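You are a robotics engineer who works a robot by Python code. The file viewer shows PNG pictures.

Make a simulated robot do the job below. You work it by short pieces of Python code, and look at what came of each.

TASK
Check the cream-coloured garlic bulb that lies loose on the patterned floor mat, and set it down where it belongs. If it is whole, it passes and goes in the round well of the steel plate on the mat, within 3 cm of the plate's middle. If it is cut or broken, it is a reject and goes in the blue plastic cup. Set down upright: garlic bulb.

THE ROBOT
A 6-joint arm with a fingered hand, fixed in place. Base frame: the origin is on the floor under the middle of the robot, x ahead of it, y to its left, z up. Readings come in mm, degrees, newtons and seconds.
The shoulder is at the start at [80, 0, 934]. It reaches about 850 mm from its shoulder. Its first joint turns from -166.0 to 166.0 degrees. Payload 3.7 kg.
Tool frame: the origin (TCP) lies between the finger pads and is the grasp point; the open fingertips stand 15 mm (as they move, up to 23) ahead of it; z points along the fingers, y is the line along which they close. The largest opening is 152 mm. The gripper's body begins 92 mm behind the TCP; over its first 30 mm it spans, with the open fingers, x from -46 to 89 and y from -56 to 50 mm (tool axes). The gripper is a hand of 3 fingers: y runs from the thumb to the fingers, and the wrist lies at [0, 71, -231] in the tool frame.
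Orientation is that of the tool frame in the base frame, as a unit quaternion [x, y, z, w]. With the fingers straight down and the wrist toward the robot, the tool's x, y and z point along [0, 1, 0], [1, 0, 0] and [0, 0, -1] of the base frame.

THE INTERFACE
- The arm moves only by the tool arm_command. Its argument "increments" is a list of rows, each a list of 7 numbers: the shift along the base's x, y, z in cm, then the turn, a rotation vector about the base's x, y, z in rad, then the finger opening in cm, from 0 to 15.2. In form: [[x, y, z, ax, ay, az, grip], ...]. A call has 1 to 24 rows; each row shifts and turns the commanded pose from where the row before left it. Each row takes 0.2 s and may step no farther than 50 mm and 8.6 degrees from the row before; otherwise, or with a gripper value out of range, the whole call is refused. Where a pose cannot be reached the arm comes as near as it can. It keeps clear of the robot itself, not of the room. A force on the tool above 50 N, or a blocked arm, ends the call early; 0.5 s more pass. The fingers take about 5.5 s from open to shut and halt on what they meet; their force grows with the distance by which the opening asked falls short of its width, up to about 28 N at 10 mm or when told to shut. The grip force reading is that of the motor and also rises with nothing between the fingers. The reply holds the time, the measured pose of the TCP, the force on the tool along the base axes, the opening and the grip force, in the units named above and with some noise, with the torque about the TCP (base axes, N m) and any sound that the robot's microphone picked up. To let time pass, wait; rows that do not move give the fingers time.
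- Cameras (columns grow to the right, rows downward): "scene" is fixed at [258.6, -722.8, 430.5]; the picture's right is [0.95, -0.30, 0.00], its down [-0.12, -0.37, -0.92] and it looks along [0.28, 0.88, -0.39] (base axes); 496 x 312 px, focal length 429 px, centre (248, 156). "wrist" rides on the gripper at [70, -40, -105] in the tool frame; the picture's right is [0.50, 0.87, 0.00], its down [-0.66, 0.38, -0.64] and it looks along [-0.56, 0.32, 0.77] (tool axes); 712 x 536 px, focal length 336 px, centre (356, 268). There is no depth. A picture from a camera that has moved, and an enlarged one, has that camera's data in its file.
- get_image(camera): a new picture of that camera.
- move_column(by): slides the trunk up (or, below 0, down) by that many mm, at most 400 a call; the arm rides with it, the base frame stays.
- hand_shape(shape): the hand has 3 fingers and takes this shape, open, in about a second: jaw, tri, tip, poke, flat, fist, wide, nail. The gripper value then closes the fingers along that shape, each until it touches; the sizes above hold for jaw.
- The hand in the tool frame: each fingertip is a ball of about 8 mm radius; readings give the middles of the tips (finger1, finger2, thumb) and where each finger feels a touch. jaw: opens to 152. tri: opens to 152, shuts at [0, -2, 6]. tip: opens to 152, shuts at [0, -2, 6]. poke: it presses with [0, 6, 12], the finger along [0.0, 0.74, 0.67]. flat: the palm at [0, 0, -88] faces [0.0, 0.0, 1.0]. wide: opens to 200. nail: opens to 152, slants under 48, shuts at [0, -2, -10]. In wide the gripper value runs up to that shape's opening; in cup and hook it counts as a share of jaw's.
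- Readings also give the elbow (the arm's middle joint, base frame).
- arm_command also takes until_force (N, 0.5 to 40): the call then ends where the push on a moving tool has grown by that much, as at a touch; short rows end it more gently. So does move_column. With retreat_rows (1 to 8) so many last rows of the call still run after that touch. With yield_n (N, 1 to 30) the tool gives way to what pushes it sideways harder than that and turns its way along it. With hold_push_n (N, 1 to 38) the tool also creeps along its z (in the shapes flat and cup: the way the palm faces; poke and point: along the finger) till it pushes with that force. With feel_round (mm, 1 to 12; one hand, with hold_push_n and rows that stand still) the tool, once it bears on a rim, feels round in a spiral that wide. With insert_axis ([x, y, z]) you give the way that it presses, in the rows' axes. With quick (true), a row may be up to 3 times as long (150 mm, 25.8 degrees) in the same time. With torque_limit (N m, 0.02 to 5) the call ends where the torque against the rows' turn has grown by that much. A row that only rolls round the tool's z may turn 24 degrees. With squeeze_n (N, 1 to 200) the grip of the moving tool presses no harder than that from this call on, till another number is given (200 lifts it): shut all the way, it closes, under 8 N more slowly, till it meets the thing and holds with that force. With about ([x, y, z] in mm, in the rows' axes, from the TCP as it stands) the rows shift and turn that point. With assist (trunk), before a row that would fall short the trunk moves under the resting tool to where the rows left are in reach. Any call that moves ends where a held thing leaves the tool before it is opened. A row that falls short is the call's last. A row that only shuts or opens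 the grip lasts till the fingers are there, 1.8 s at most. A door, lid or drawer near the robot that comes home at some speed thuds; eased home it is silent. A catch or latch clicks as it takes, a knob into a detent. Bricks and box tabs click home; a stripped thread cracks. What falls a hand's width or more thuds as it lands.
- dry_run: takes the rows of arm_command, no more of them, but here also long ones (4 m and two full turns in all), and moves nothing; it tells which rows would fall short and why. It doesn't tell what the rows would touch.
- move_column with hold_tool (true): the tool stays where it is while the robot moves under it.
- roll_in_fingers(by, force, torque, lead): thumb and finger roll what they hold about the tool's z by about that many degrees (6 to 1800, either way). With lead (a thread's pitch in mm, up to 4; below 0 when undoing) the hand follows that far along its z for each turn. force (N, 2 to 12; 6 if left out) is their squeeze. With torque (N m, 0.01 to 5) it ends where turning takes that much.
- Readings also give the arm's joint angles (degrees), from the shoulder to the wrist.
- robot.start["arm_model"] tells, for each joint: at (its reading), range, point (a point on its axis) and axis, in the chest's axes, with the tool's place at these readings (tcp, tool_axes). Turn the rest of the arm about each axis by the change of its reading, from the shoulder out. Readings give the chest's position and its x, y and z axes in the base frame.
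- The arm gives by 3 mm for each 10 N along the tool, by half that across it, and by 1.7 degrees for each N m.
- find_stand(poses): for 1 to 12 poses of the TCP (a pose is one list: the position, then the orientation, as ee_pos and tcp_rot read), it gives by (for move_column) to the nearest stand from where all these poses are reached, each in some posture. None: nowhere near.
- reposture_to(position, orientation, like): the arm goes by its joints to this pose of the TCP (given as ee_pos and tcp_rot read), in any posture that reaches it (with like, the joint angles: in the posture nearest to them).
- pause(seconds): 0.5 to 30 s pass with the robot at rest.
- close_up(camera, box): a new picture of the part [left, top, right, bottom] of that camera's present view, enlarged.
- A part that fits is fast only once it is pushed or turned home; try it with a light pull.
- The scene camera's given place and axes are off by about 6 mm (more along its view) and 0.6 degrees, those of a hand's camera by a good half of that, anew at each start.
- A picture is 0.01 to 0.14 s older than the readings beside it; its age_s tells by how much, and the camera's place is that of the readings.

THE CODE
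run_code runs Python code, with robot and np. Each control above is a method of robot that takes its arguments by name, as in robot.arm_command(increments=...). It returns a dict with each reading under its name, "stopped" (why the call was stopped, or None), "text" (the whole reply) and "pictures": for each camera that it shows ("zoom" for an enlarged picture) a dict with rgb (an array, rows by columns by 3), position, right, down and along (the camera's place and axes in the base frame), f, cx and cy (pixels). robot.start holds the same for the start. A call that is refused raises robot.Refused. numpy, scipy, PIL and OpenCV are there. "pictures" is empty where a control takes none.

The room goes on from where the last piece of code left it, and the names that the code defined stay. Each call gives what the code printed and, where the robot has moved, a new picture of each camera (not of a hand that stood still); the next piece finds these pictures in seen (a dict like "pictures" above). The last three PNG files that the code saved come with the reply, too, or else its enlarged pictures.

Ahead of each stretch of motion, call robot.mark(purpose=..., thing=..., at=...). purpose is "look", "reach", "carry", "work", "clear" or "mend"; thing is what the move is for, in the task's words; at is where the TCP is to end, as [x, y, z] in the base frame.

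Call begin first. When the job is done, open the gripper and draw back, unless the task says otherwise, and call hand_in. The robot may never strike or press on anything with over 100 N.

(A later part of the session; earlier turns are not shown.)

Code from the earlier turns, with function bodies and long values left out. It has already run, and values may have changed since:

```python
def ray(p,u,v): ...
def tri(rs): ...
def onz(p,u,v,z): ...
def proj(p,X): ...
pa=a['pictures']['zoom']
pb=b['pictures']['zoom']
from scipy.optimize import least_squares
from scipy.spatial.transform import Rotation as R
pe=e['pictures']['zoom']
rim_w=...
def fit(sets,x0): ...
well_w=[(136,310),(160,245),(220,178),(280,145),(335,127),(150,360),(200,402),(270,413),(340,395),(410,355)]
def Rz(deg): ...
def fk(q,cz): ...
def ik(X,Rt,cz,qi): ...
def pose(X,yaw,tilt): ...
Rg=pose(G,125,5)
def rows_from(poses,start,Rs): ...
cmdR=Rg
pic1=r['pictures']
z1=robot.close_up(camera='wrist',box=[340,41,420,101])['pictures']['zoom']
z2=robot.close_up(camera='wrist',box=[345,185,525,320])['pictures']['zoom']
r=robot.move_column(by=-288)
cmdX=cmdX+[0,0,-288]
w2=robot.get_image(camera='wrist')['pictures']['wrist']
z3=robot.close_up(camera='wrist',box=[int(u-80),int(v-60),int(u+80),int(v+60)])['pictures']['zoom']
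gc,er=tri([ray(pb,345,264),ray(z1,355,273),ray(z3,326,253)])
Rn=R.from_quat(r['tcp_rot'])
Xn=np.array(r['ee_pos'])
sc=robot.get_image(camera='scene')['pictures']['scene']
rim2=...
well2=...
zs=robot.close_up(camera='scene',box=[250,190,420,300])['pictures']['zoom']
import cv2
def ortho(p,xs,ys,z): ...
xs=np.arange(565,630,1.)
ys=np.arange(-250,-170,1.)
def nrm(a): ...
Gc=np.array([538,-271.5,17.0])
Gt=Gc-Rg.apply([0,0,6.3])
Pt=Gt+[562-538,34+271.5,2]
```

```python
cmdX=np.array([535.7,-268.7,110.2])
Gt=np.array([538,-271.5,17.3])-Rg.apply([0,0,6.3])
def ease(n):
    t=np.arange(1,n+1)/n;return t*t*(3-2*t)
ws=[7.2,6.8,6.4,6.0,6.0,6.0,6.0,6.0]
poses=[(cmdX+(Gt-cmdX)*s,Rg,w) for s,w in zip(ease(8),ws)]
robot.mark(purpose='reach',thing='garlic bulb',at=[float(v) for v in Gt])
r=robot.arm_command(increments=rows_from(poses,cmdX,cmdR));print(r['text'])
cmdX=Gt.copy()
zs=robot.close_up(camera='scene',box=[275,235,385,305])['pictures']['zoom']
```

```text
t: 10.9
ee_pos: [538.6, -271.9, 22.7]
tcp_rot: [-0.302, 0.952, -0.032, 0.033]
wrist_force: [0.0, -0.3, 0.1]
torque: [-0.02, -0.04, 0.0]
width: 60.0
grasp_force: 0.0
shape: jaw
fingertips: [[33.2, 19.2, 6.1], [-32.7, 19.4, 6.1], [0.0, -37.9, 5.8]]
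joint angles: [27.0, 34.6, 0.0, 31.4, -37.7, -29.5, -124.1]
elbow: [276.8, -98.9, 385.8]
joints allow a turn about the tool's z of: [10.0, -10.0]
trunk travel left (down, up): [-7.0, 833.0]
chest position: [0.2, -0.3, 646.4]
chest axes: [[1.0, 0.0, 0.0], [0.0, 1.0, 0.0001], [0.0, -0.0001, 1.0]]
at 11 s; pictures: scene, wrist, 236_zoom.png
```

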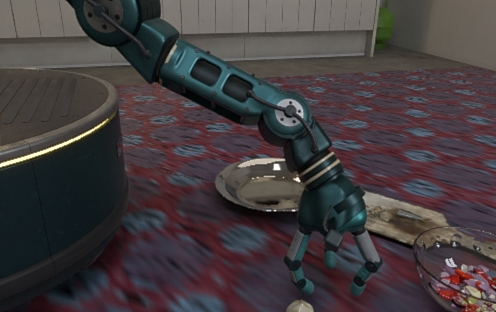

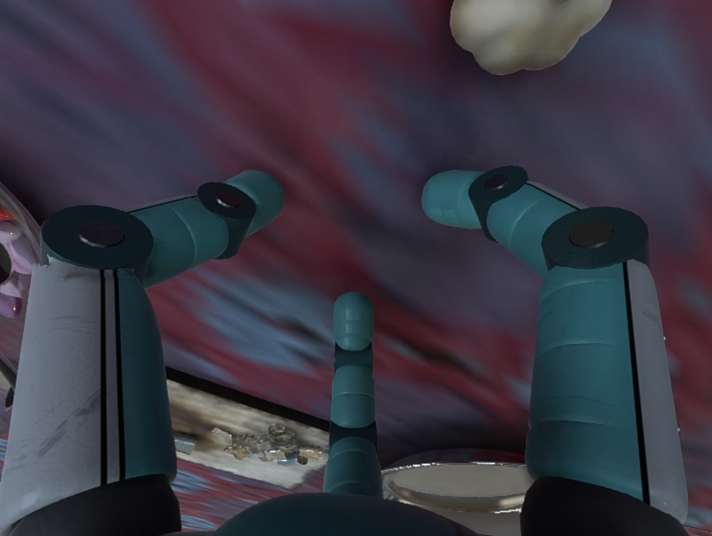

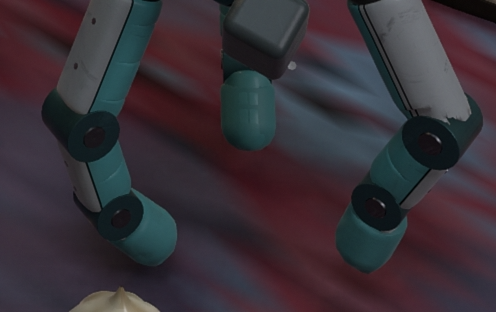

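```python
s1=robot.close_up(camera='scene',box=[260,260,342,312])['pictures']['zoom']
w3=robot.close_up(camera='wrist',box=[430,0,630,150])['pictures']['zoom']
import time;time.sleep(1.0)
w4=robot.close_up(camera='wrist',box=[430,0,630,150])['pictures']['zoom']
print(np.abs(w3['rgb'].astype(float)-w4['rgb']).mean())
print(onz(zs,120,288,44.4),'was',onz(pa,254,84,44.4))
```

```text
3.6529667323494883
[ 455.3 -326.9   44.4] was [ 527.9 -272.4   44.4]
at 11 s; pictures: 238_zoom.png, 239_zoom.png, 240_zoom.png
```

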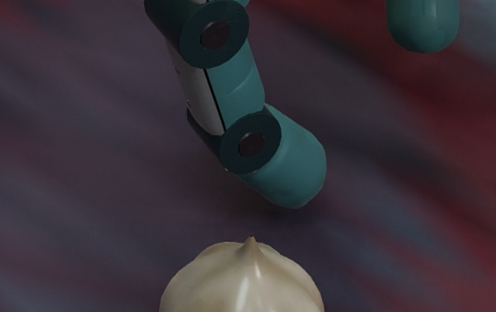

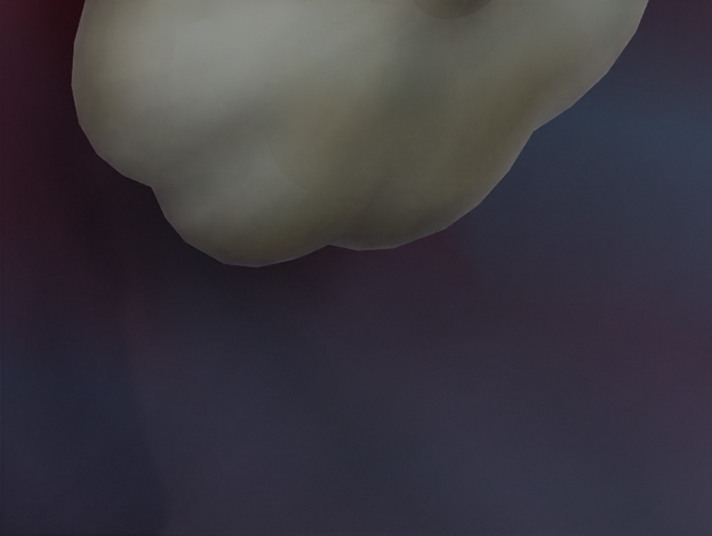

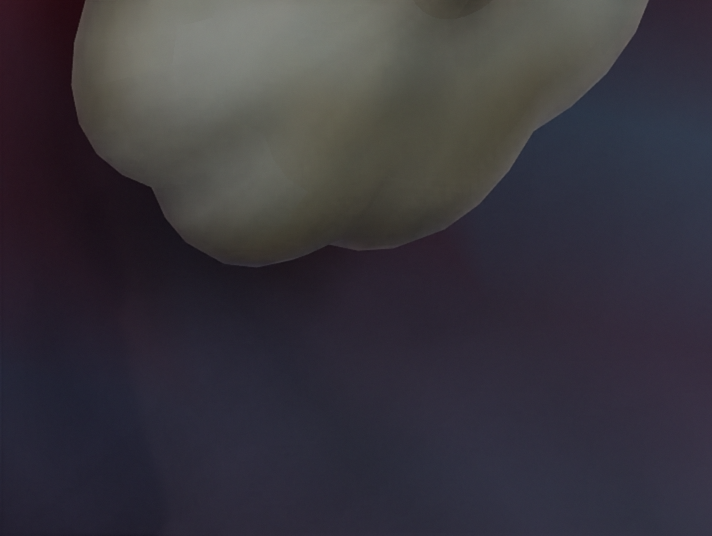

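```python
out=np.array([onz(w4,u,v,17)[:2] for u,v in [(72,75),(98,153),(186,242),(255,266),(395,248),(480,205),(607,72),(645,5)]])
s=least_squares(lambda x:np.linalg.norm(out-x[:2],axis=1)-x[2],[465,-326,18]);print(s.x)
print(onz(s1,251,236,44.4)-onz(pa,254,84,44.4)+[538,-271.5,0])
Gc=np.array([465.5,-326,17.3])
Rg2=Rz(-8)*Rg
Gt=Gc-Rg2.apply([0,0,6.3])
print(ik(Gt,Rg2,646,r['joint angles']),ik(Gt,Rg,646,r['joint angles']),ik(Gt+[0,0,65],Rg2,646,r['joint angles']),ik(Gt+[0,0,65],Rg,646,r['joint angles']),sep='\n')
def bez(Ps,t):
    Ps=[np.array(p,float) for p in Ps]
    while len(Ps)>1: Ps=[a*(1-t)+b*t for a,b in zip(Ps,Ps[1:])]
    return Ps[0]
Hv=Gt+[0,0,62]
poses=[(bez([cmdX,cmdX+[0,0,60],cmdX+[-15,-11,68],Hv],s),Rz(-8*s)*Rg,6.0) for s in ease(10)]
for X,_,_ in poses: print(X)
print(robot.dry_run(increments=rows_from(poses+[(Gt,Rg2,6.0)],cmdX,cmdR))['text'])
```

```text
[ 465.1 -326.3   20.3]
[ 465.8 -325.6    0. ]
(array([  36.7,   25.6,    0. ,   48.5,  -29.4,  -35.7, -134.8]), np.float64(3.83834725585215e-13))
(array([  38.4,   24.7,    0. ,   50. ,  -19. ,  -32.5, -150.4]), np.float64(3.908158928521504e-13))
(array([  36.7,   21.7,    0. ,   69.7,  -21.5,  -51.3, -145.6]), np.float64(3.260093209017085e-13))
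(array([  38.4,   21. ,    0. ,   70.7,  -13.4,  -48.8, -157.7]), np.float64(1.7664142026380792e-13))
[ 537.5 -271.2   28.5]
[ 537.  -271.6   40.7]
[ 535.2 -273.    55.6]
[ 530.8 -276.2   69.3]
[ 522.8 -282.2   79.3]
[ 511.2 -290.9   85.1]
[ 496.6 -301.8   87.1]
[ 481.7 -313.1   87. ]
[ 469.8 -322.1   86. ]
[ 465.1 -325.7   85.6]
every row is in reach
fingertips at the last pose, as now bent (base frame): [[428.0, -324.0, 14.0], [486.0, -294.0, 17.0], [483.0, -360.0, 20.0]]
at 11 s; pictures: scene, wrist
```

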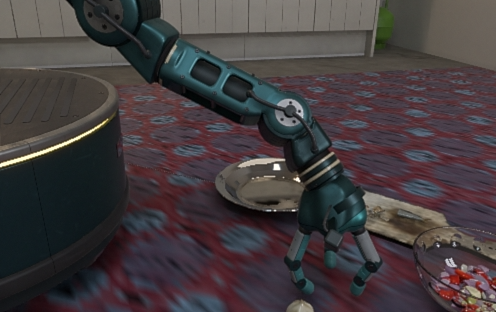

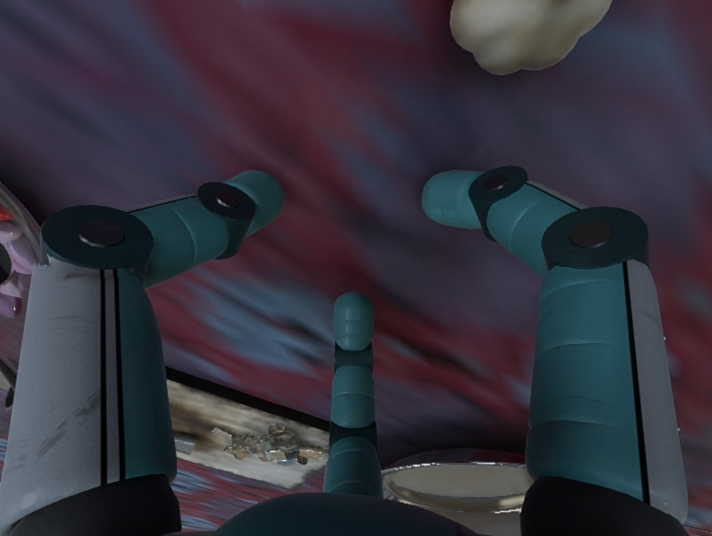

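```python
robot.mark(purpose='mend',thing='garlic bulb',at=[float(v) for v in Gt])
r=robot.arm_command(increments=rows_from(poses,cmdX,cmdR));print(r['text'])
cmdX=Hv.copy();cmdR=Rg2
w5=robot.get_image(camera='wrist')['pictures']['wrist']
u,v=proj(w5,Gc);print(u,v)
z5=robot.close_up(camera='wrist',box=[int(u-80),int(v-60),int(u+80),int(v+60)])['pictures']['zoom']
print(proj(z5,Gc),proj(z5,Gc+[0,0,27]))
```

```text
t: 13.2
ee_pos: [466.1, -325.9, 84.3]
tcp_rot: [-0.234, 0.971, -0.036, 0.029]
wrist_force: [0.5, -0.1, 0.2]
torque: [-0.01, 0.0, -0.02]
width: 60.2
grasp_force: 0.0
shape: jaw
fingertips: [[33.2, 19.2, 6.1], [-32.7, 19.4, 6.1], [0.0, -37.9, 5.8]]
joint angles: [36.7, 21.5, 0.0, 69.0, -21.7, -50.3, -145.1]
elbow: [205.9, -93.4, 341.0]
joints allow a turn about the tool's z of: [80.0, -10.0]
trunk travel left (down, up): [-7.0, 833.0]
chest position: [0.2, -0.3, 646.4]
chest axes: [[1.0, 0.0, 0.0], [0.0, 1.0, 0.0001], [0.0, -0.0001, 1.0]]
370.53533541226415 176.955683018731
[358.4 272.2] [343.6 378.1]
at 13 s; pictures: scene, wrist, 245_zoom.png
```

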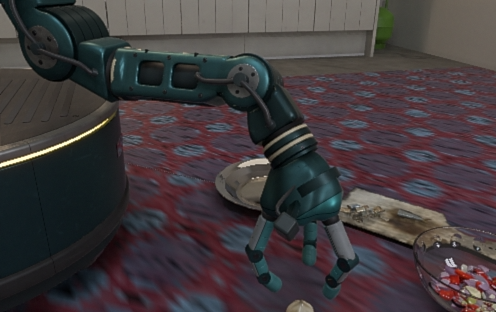

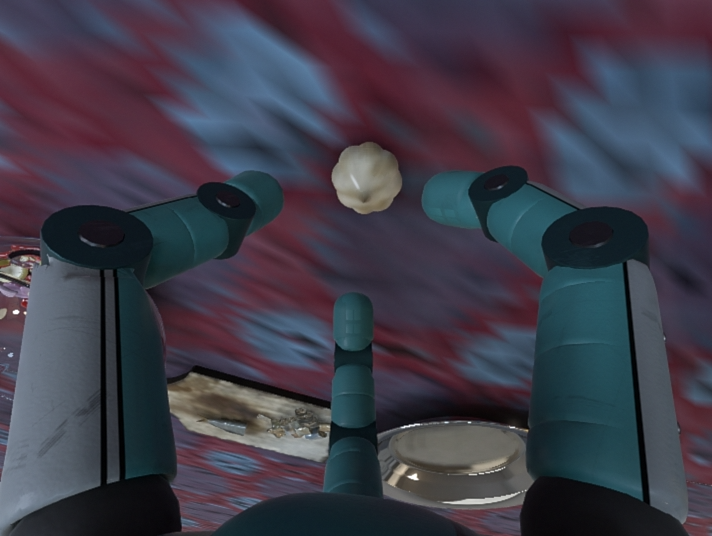

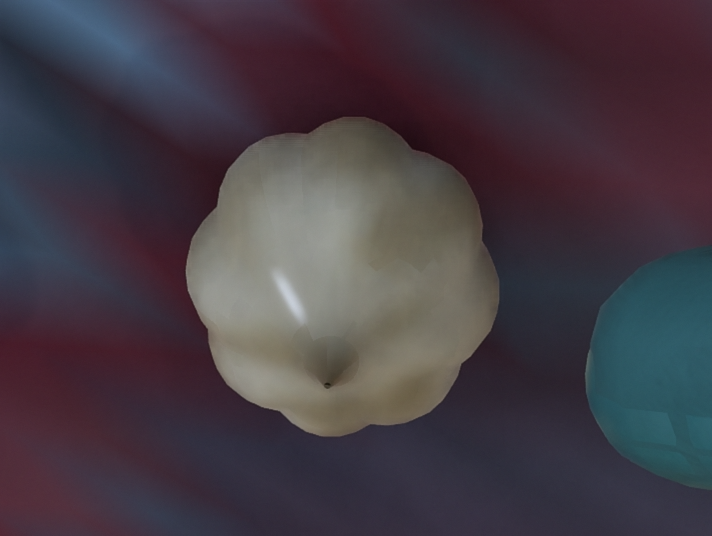

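```python
print(onz(z5,342,276,17.4),onz(z5,327,385,44.4))
Gt=Gt+[0,0.3,0.7]
poses=[(cmdX+(Gt-cmdX)*s,Rg2,6.0) for s in ease(6)]
robot.mark(purpose='reach',thing='garlic bulb',at=[float(v) for v in Gt])
r=robot.arm_command(increments=rows_from(poses,cmdX,cmdR));print(r['text'])
cmdX=Gt.copy()
```

```text
[ 467.5 -326.6   17.4] [ 467.5 -326.2   44.4]
t: 14.8
ee_pos: [466.2, -325.0, 21.6]
tcp_rot: [-0.234, 0.971, -0.036, 0.029]
wrist_force: [-0.7, 0.2, -0.4]
torque: [0.0, 0.04, -0.01]
width: 60.2
grasp_force: 0.1
shape: jaw
fingertips: [[33.2, 19.2, 6.1], [-32.7, 19.4, 6.1], [0.0, -37.9, 5.8]]
joint angles: [36.5, 25.3, 0.0, 48.3, -29.8, -35.1, -134.2]
elbow: [221.7, -106.2, 352.3]
joints allow a turn about the tool's z of: [40.0, -20.0]
trunk travel left (down, up): [-7.0, 833.0]
chest position: [0.2, -0.3, 646.4]
chest axes: [[1.0, 0.0, 0.0], [0.0, 1.0, 0.0001], [0.0, -0.0001, 1.0]]
at 15 s; pictures: scene, wrist
```

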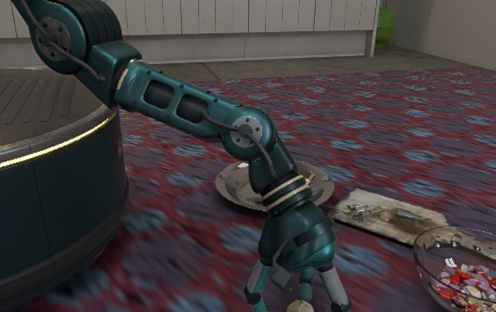

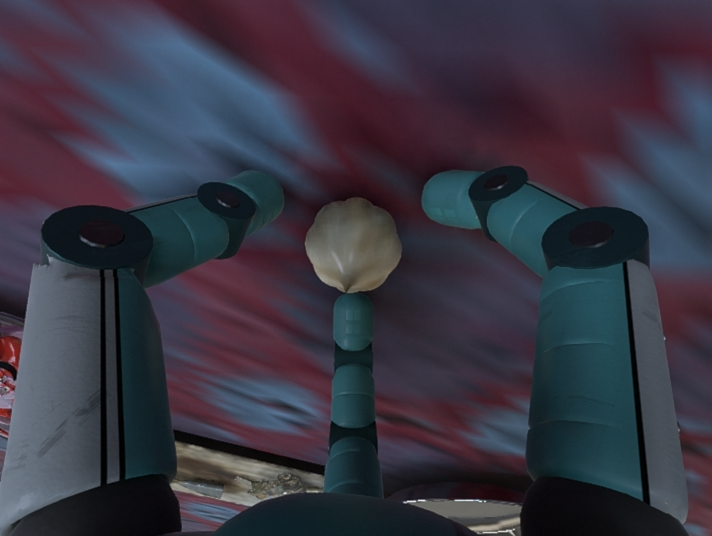

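```python
r=robot.arm_command(increments=[[0,0,0,0,0,0,0.0]],squeeze_n=8);print(r['text'])
z6=robot.close_up(camera='wrist',box=[233,160,473,340])['pictures']['zoom']
```

```text
t: 16.6
ee_pos: [466.2, -325.0, 21.8]
tcp_rot: [-0.234, 0.971, -0.036, 0.029]
wrist_force: [-0.7, -1.0, 0.6]
mean force: [0.1, -0.02, -0.07]
torque: [-0.02, -0.01, 0.02]
width: 27.8
grasp_force: 5.1
shape: jaw
fingertips: [[19.1, 10.2, 5.1], [-19.9, 12.4, 6.2], [-0.4, -19.5, 5.6]]
touch: [[13.7, 9.5, 4.9], [-15.6, 10.5, 6.3], [0.9, -13.9, 7.9]]
joint angles: [36.5, 25.3, 0.0, 48.4, -29.8, -35.1, -134.3]
elbow: [221.7, -106.2, 352.3]
joints allow a turn about the tool's z of: [40.0, -20.0]
trunk travel left (down, up): [-7.0, 833.0]
chest position: [0.2, -0.3, 646.4]
chest axes: [[1.0, 0.0, 0.0], [0.0, 1.0, 0.0001], [0.0, -0.0001, 1.0]]
at 17 s; pictures: scene, wrist, 250_zoom.png
```

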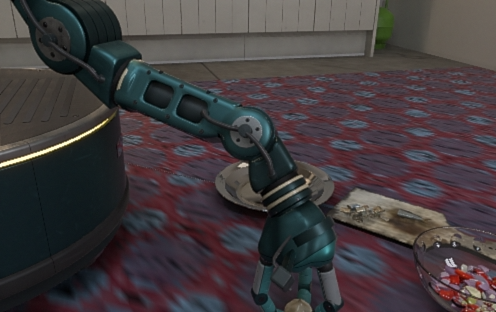

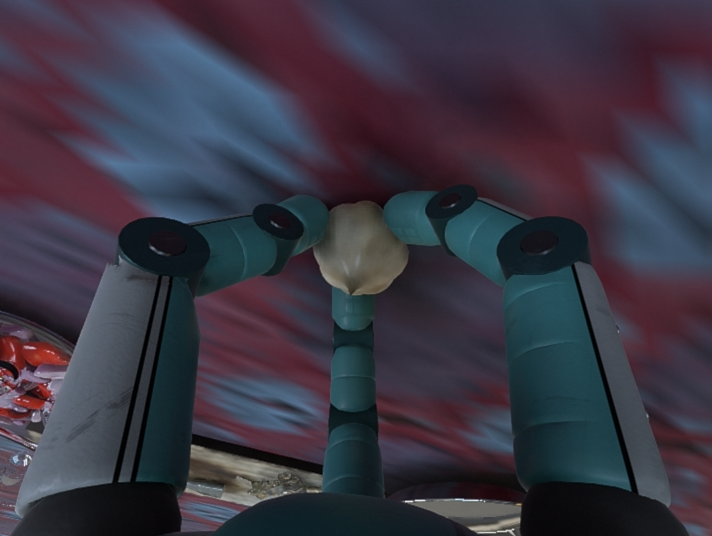

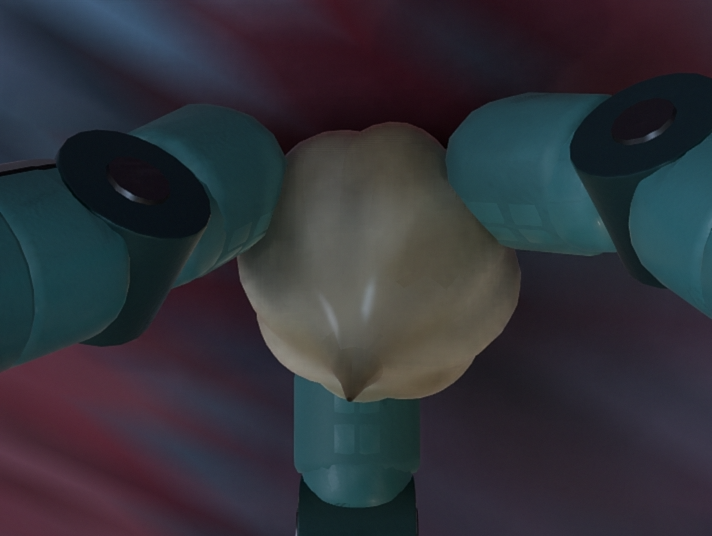

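```python
Rp=Rz(30)*Rg2
Pc=np.array([562,34,17.3])
Pt=Pc-Rp.apply([0,0,6.3]);Pt[2]=cmdX[2]
Ph=Pt+[0,0,24]
A=cmdX.copy()
poses=[(bez([A,A+[0,0,90],A+[15,55,105],Ph+[-15,-55,85],Ph+[0,0,60],Ph],s),Rz(30*s)*Rg2,0.0) for s in ease(22)]
rows=rows_from(poses,cmdX,cmdR)
print(np.array([p[0] for p in poses]))
t=robot.dry_run(increments=rows+[[0,0,-2.6,0,0,0,0]])['text'];print(t)
if t.startswith('every row'):
    robot.mark(purpose='carry',thing='garlic bulb',at=[float(v) for v in Pt])
    r=robot.arm_command(increments=rows);print(r['text'])
    cmdX=Ph.copy();cmdR=Rp
    z7=robot.close_up(camera='wrist',box=[233,160,473,340])['pictures']['zoom']
    s7=robot.close_up(camera='scene',box=[200,130,350,224])['pictures']['zoom']
```

```text
[[ 465.1 -325.3   27. ]
 [ 465.2 -325.    34.4]
 [ 465.5 -323.8   45.2]
 [ 466.4 -320.4   58.2]
 [ 468.3 -313.4   71.8]
 [ 471.6 -301.3   84.9]
 [ 476.6 -282.6   96.5]
 [ 483.5 -256.8  106. ]
 [ 492.2 -224.2  113.1]
 [ 502.4 -186.4  117.4]
 [ 513.3 -145.6  119.1]
 [ 524.2 -104.9  118.1]
 [ 534.3  -67.   114.5]
 [ 543.   -34.5  108.7]
 [ 549.9   -8.7  101. ]
 [ 555.    10.    91.8]
 [ 558.2   22.2   81.8]
 [ 560.1   29.1   71.8]
 [ 561.    32.5   62.6]
 [ 561.4   33.8   55.1]
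 [ 561.5   34.1   50.1]
 [ 561.5   34.1   48.3]]
every row is in reach
fingertips at the last pose, as now bent (base frame): [[542.0, 25.0, 15.0], [563.0, 58.0, 15.0], [578.0, 24.0, 17.0]]
t: 21.5
ee_pos: [561.2, 34.9, 47.4]
tcp_rot: [-0.476, 0.878, -0.028, 0.038]
wrist_force: [0.0, 0.2, 0.1]
torque: [-0.01, -0.01, 0.01]
width: 27.3
grasp_force: 6.0
shape: jaw
fingertips: [[19.7, 11.1, 5.9], [-19.9, 12.4, 6.2], [-0.4, -19.5, 5.6]]
touch: [[14.2, 9.2, 5.5], [-13.6, 10.2, 6.3], [1.1, -13.7, 8.4]]
joint angles: [-10.8, 20.7, 0.0, 61.8, -36.3, -51.8, -120.3]
elbow: [230.4, 30.0, 341.5]
joints allow a turn about the tool's z of: [60.0, -30.0]
trunk travel left (down, up): [-7.0, 833.0]
chest position: [0.2, -0.2, 646.4]
chest axes: [[1.0, 0.0, -0.0001], [0.0, 1.0, 0.0], [0.0001, 0.0, 1.0]]
at 21 s; pictures: scene, wrist, 254_zoom.png, 255_zoom.png
```

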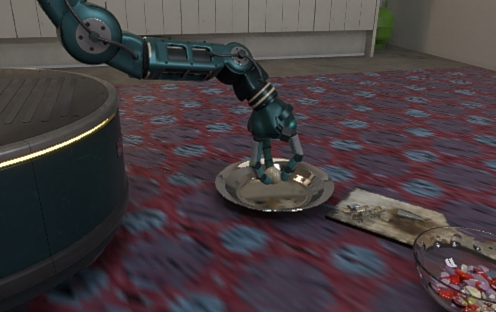

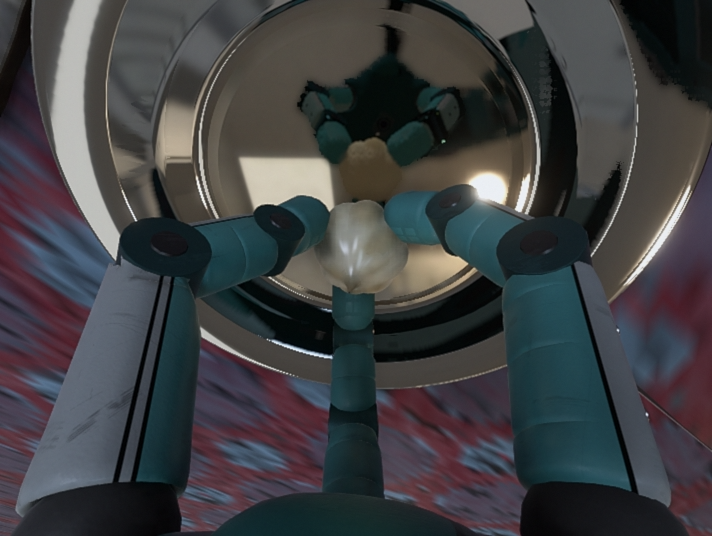

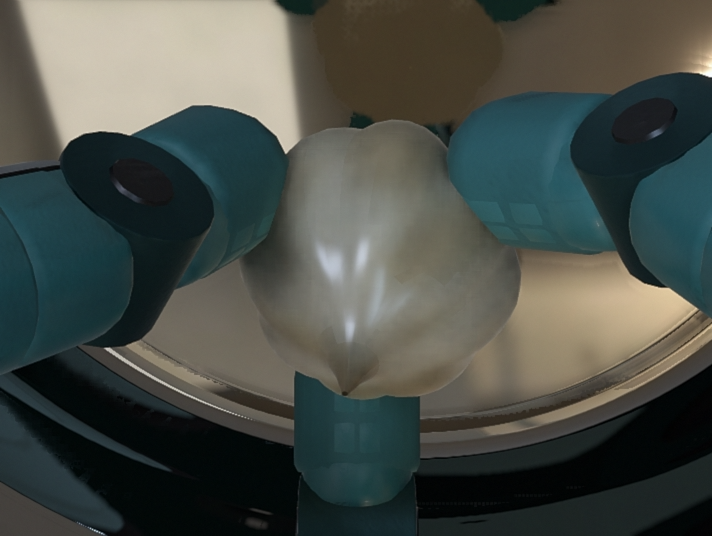

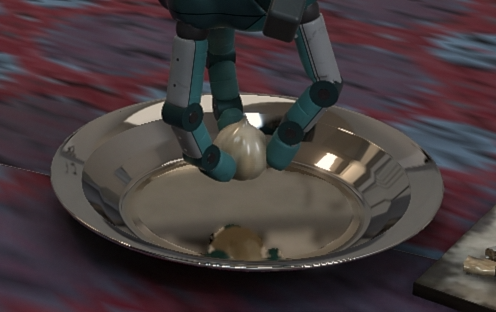

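```python
w=seen['wrist']
Pp=np.array([onz(w,u,v,29)[:2] for u,v in [(31,30),(45,130),(80,220),(205,338),(290,377),(400,388),(500,370),(625,285),(690,195)]])
print(least_squares(lambda x:np.linalg.norm(Pp-x[:2],axis=1)-x[2],[560,34,125]).x)
rows=[[0,0,-dz,0,0,0,0] for dz in (0.4,0.5,0.4,0.3,0.2,0.15,0.15,0.15,0.15,0.15,0.15,0.1)]
r=robot.arm_command(increments=rows,until_force=2.5);print(r['text'])
z8=robot.close_up(camera='wrist',box=[233,160,473,340])['pictures']['zoom']
s8=robot.close_up(camera='scene',box=[232,160,314,212])['pictures']['zoom']
```

```text
[566.1  38.  127.1]
t: 24.1
ee_pos: [562.2, 35.7, 24.6]
tcp_rot: [-0.476, 0.878, -0.028, 0.038]
wrist_force: [0.7, 0.4, 0.6]
torque: [0.03, 0.0, -0.01]
width: 28.0
grasp_force: 7.4
shape: jaw
fingertips: [[19.7, 11.1, 5.9], [-20.3, 11.1, 5.9], [0.0, -18.9, 4.8]]
touch: [[13.4, 9.0, 4.1], [-13.7, 8.8, 5.4], [0.8, -12.7, 7.3]]
joint angles: [-10.8, 22.4, 0.0, 53.9, -39.6, -47.0, -115.2]
elbow: [242.1, 32.0, 346.0]
joints allow a turn about the tool's z of: [40.0, -30.0]
trunk travel left (down, up): [-7.0, 833.0]
chest position: [0.2, -0.2, 646.3]
chest axes: [[1.0, 0.0, 0.0], [0.0, 1.0, 0.0], [0.0, 0.0, 1.0]]
stopped in row 11: the force on the tool changed by as much as was asked; the commanded pose now lies on the row's line, as far along as the tool got
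at 24 s; pictures: scene, wrist, 258_zoom.png, 259_zoom.png
```

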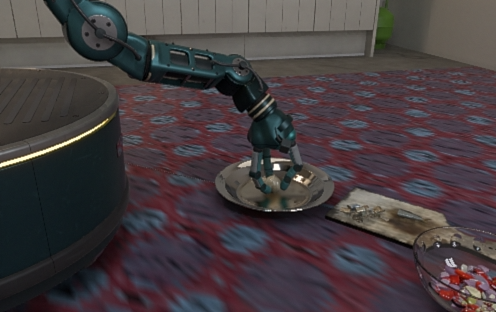

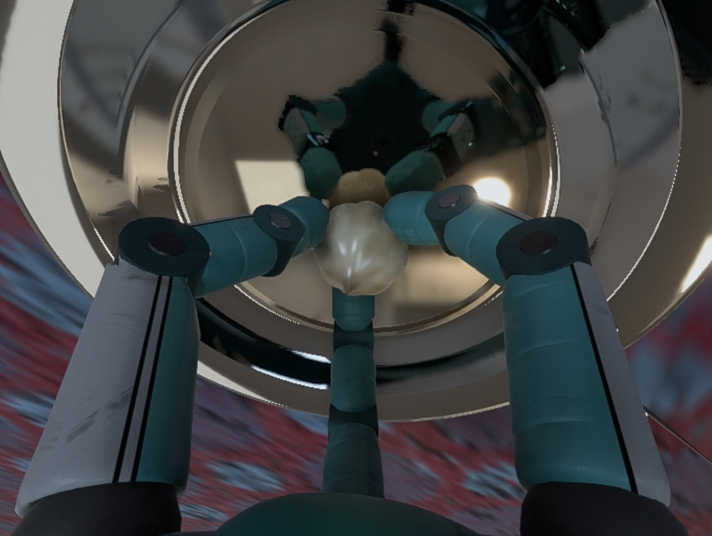

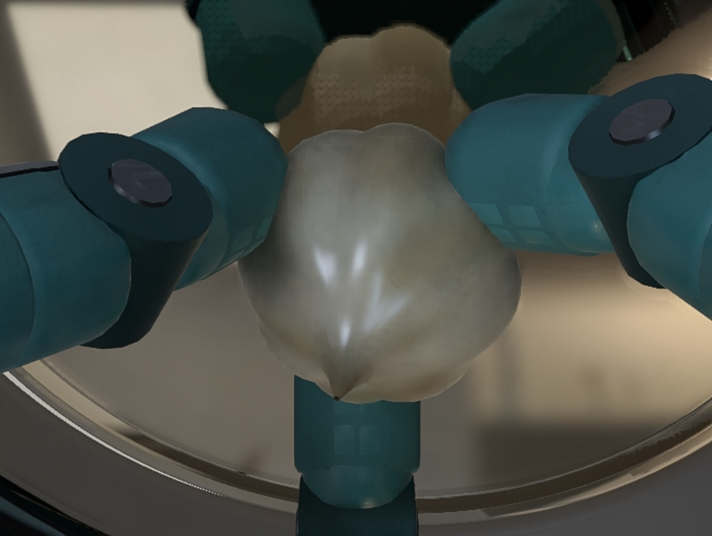

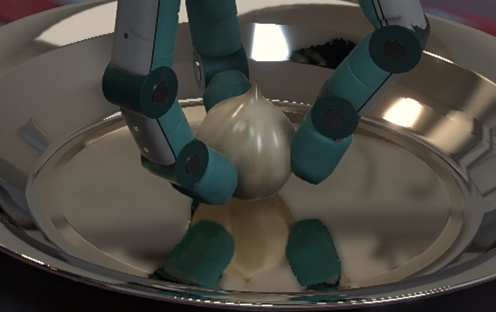

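```python
Xe=np.array(r['ee_pos'])+[-15,0,125]
robot.mark(purpose='clear',thing='garlic bulb',at=[float(v) for v in Xe])
r=robot.arm_command(increments=[[0,0,0,0,0,0,w_] for w_ in (3.2,3.6,5.8)]);print(r['text'])
s9=robot.close_up(camera='scene',box=[232,160,314,212])['pictures']['zoom']
```

```text
t: 25.9
ee_pos: [562.3, 35.7, 24.6]
tcp_rot: [-0.476, 0.878, -0.028, 0.038]
wrist_force: [0.6, 0.2, -0.3]
mean force: [0.13, 0.04, 0.39]
torque: [-0.01, -0.01, 0.01]
width: 58.7
grasp_force: 0.0
shape: jaw
fingertips: [[31.8, 18.9, 6.2], [-32.6, 18.0, 6.4], [-0.3, -37.3, 5.7]]
joint angles: [-10.8, 22.4, 0.0, 53.9, -39.6, -47.0, -115.2]
elbow: [242.1, 32.0, 346.0]
joints allow a turn about the tool's z of: [40.0, -30.0]
trunk travel left (down, up): [-7.0, 833.0]
chest position: [0.2, -0.2, 646.4]
chest axes: [[1.0, 0.0, 0.0], [0.0, 1.0, 0.0], [0.0, 0.0, 1.0]]
at 26 s; pictures: scene, wrist, 262_zoom.png
```

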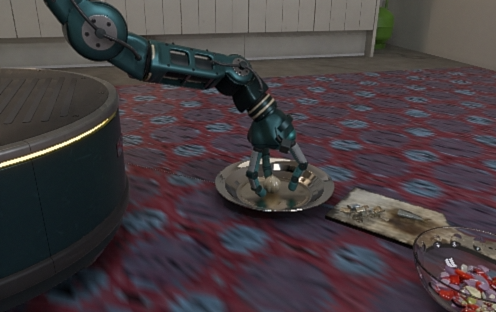

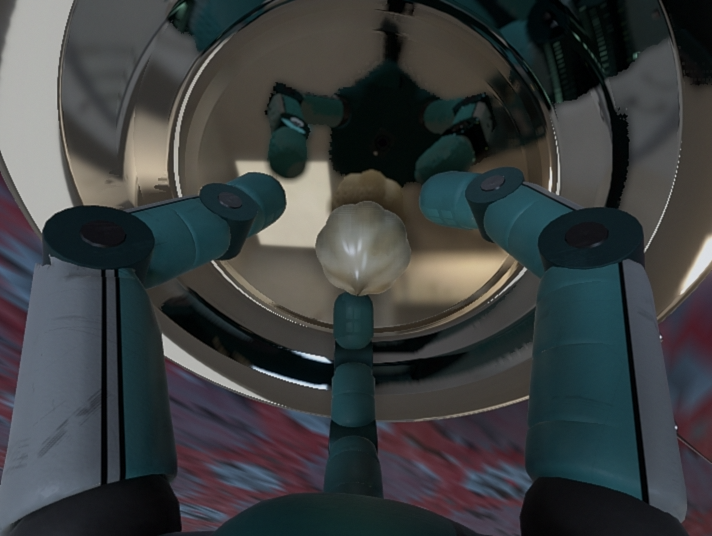

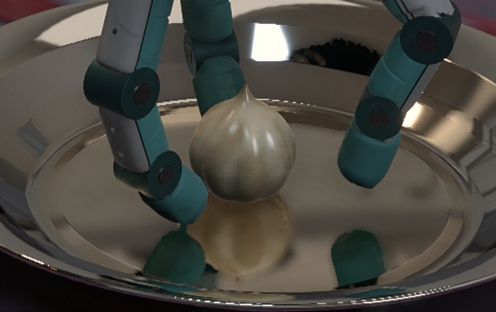

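```python
A=np.array(r['ee_pos']);Xe=A+[0,0,130]
ws=[5.8,6.2,6.6,7.1,7.6,8.1,8.6,9.0,9.0]
poses=[(A+(Xe-A)*s,Rp,w_) for s,w_ in zip(ease(9),ws)]
rows=rows_from(poses,A,Rp)
t=robot.dry_run(increments=rows)['text'];print(t)
if t.startswith('every row'):
    robot.mark(purpose='clear',thing='garlic bulb',at=[float(v) for v in Xe])
    r=robot.arm_command(increments=rows);print(r['text'])
    time.sleep(1.5)
    s10=robot.close_up(camera='scene',box=[200,140,350,234])['pictures']['zoom']
    z10=robot.close_up(camera='wrist',box=[290,85,450,205])['pictures']['zoom']
```

```text
every row is in reach
fingertips at the last pose, as now bent (base frame): [[529.0, 18.0, 146.0], [564.0, 71.0, 148.0], [593.0, 14.0, 152.0]]
t: 28.2
ee_pos: [561.0, 32.4, 154.4]
tcp_rot: [-0.476, 0.878, -0.028, 0.038]
wrist_force: [0.2, -0.4, 0.2]
torque: [-0.02, -0.04, 0.01]
width: 89.1
grasp_force: 0.1
shape: jaw
fingertips: [[45.6, 26.9, 6.4], [-46.1, 26.3, 5.8], [0.6, -52.9, 6.5]]
joint angles: [-10.5, 19.4, 0.0, 87.5, -29.1, -72.3, -135.4]
elbow: [224.3, 27.0, 337.1]
joints allow a turn about the tool's z of: [90.0, -30.0]
trunk travel left (down, up): [-7.0, 833.0]
chest position: [0.2, -0.2, 646.4]
chest axes: [[1.0, 0.0, 0.0], [0.0, 1.0, 0.0], [0.0, 0.0, 1.0]]
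at 28 s; pictures: scene, wrist, 266_zoom.png, 267_zoom.png
```

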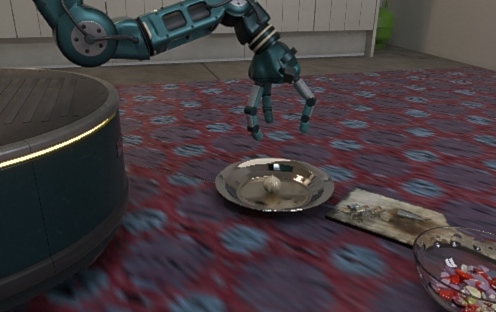

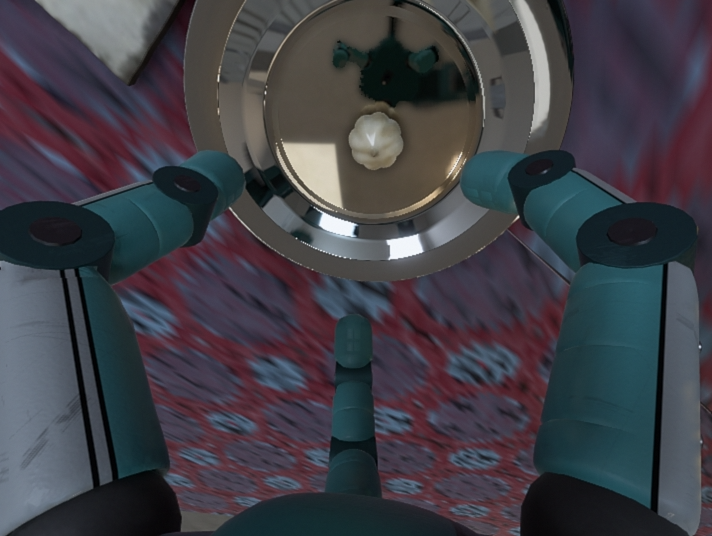

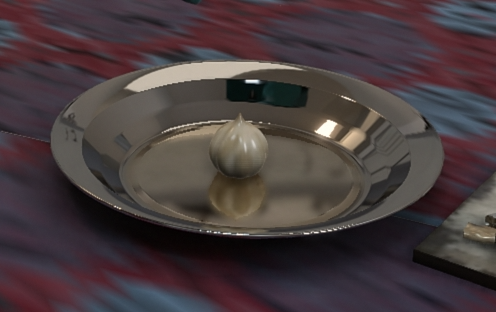

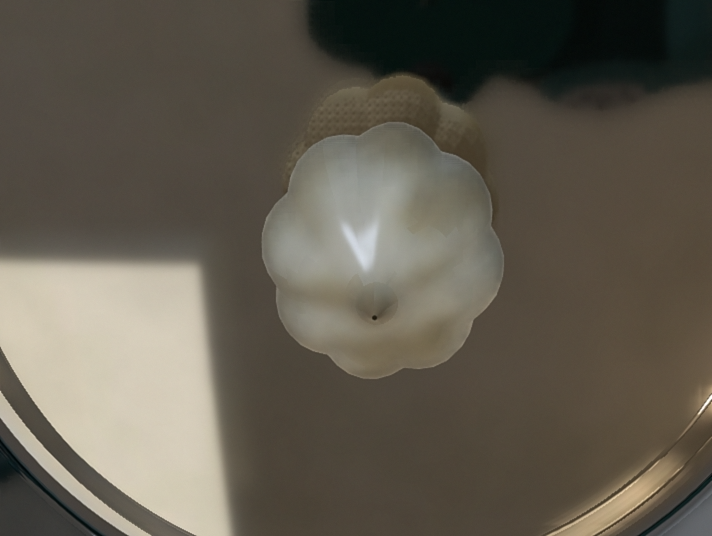

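```python
w=seen['wrist']
Pp=np.array([onz(w,u,v,29)[:2] for u,v in [(195,5),(184,70),(192,135),(245,225),(300,266),(370,281),(440,271),(505,232),(565,130),(574,65),(564,5)]])
s=least_squares(lambda x:np.linalg.norm(Pp-x[:2],axis=1)-x[2],[560,34,125]);print(s.x,np.abs(s.fun).max())
c_=onz(z10,383,250,20.4);t_=onz(z10,374,317,47.4)
print(c_,t_,'offset',np.linalg.norm(c_[:2]-s.x[:2]),'lean',np.degrees(np.arctan(np.linalg.norm((t_-c_)[:2])/27)))
```

```text
[565.3  35.4 125. ] 1.260224215534393
[560.9  35.3  20.4] [561.   35.5  47.4] offset 4.333602251298865 lean 0.6097710855028674
at 28 s; pictures: none, as the robot has not moved
```

Request:
hand_in()

```text
Handed in.
```

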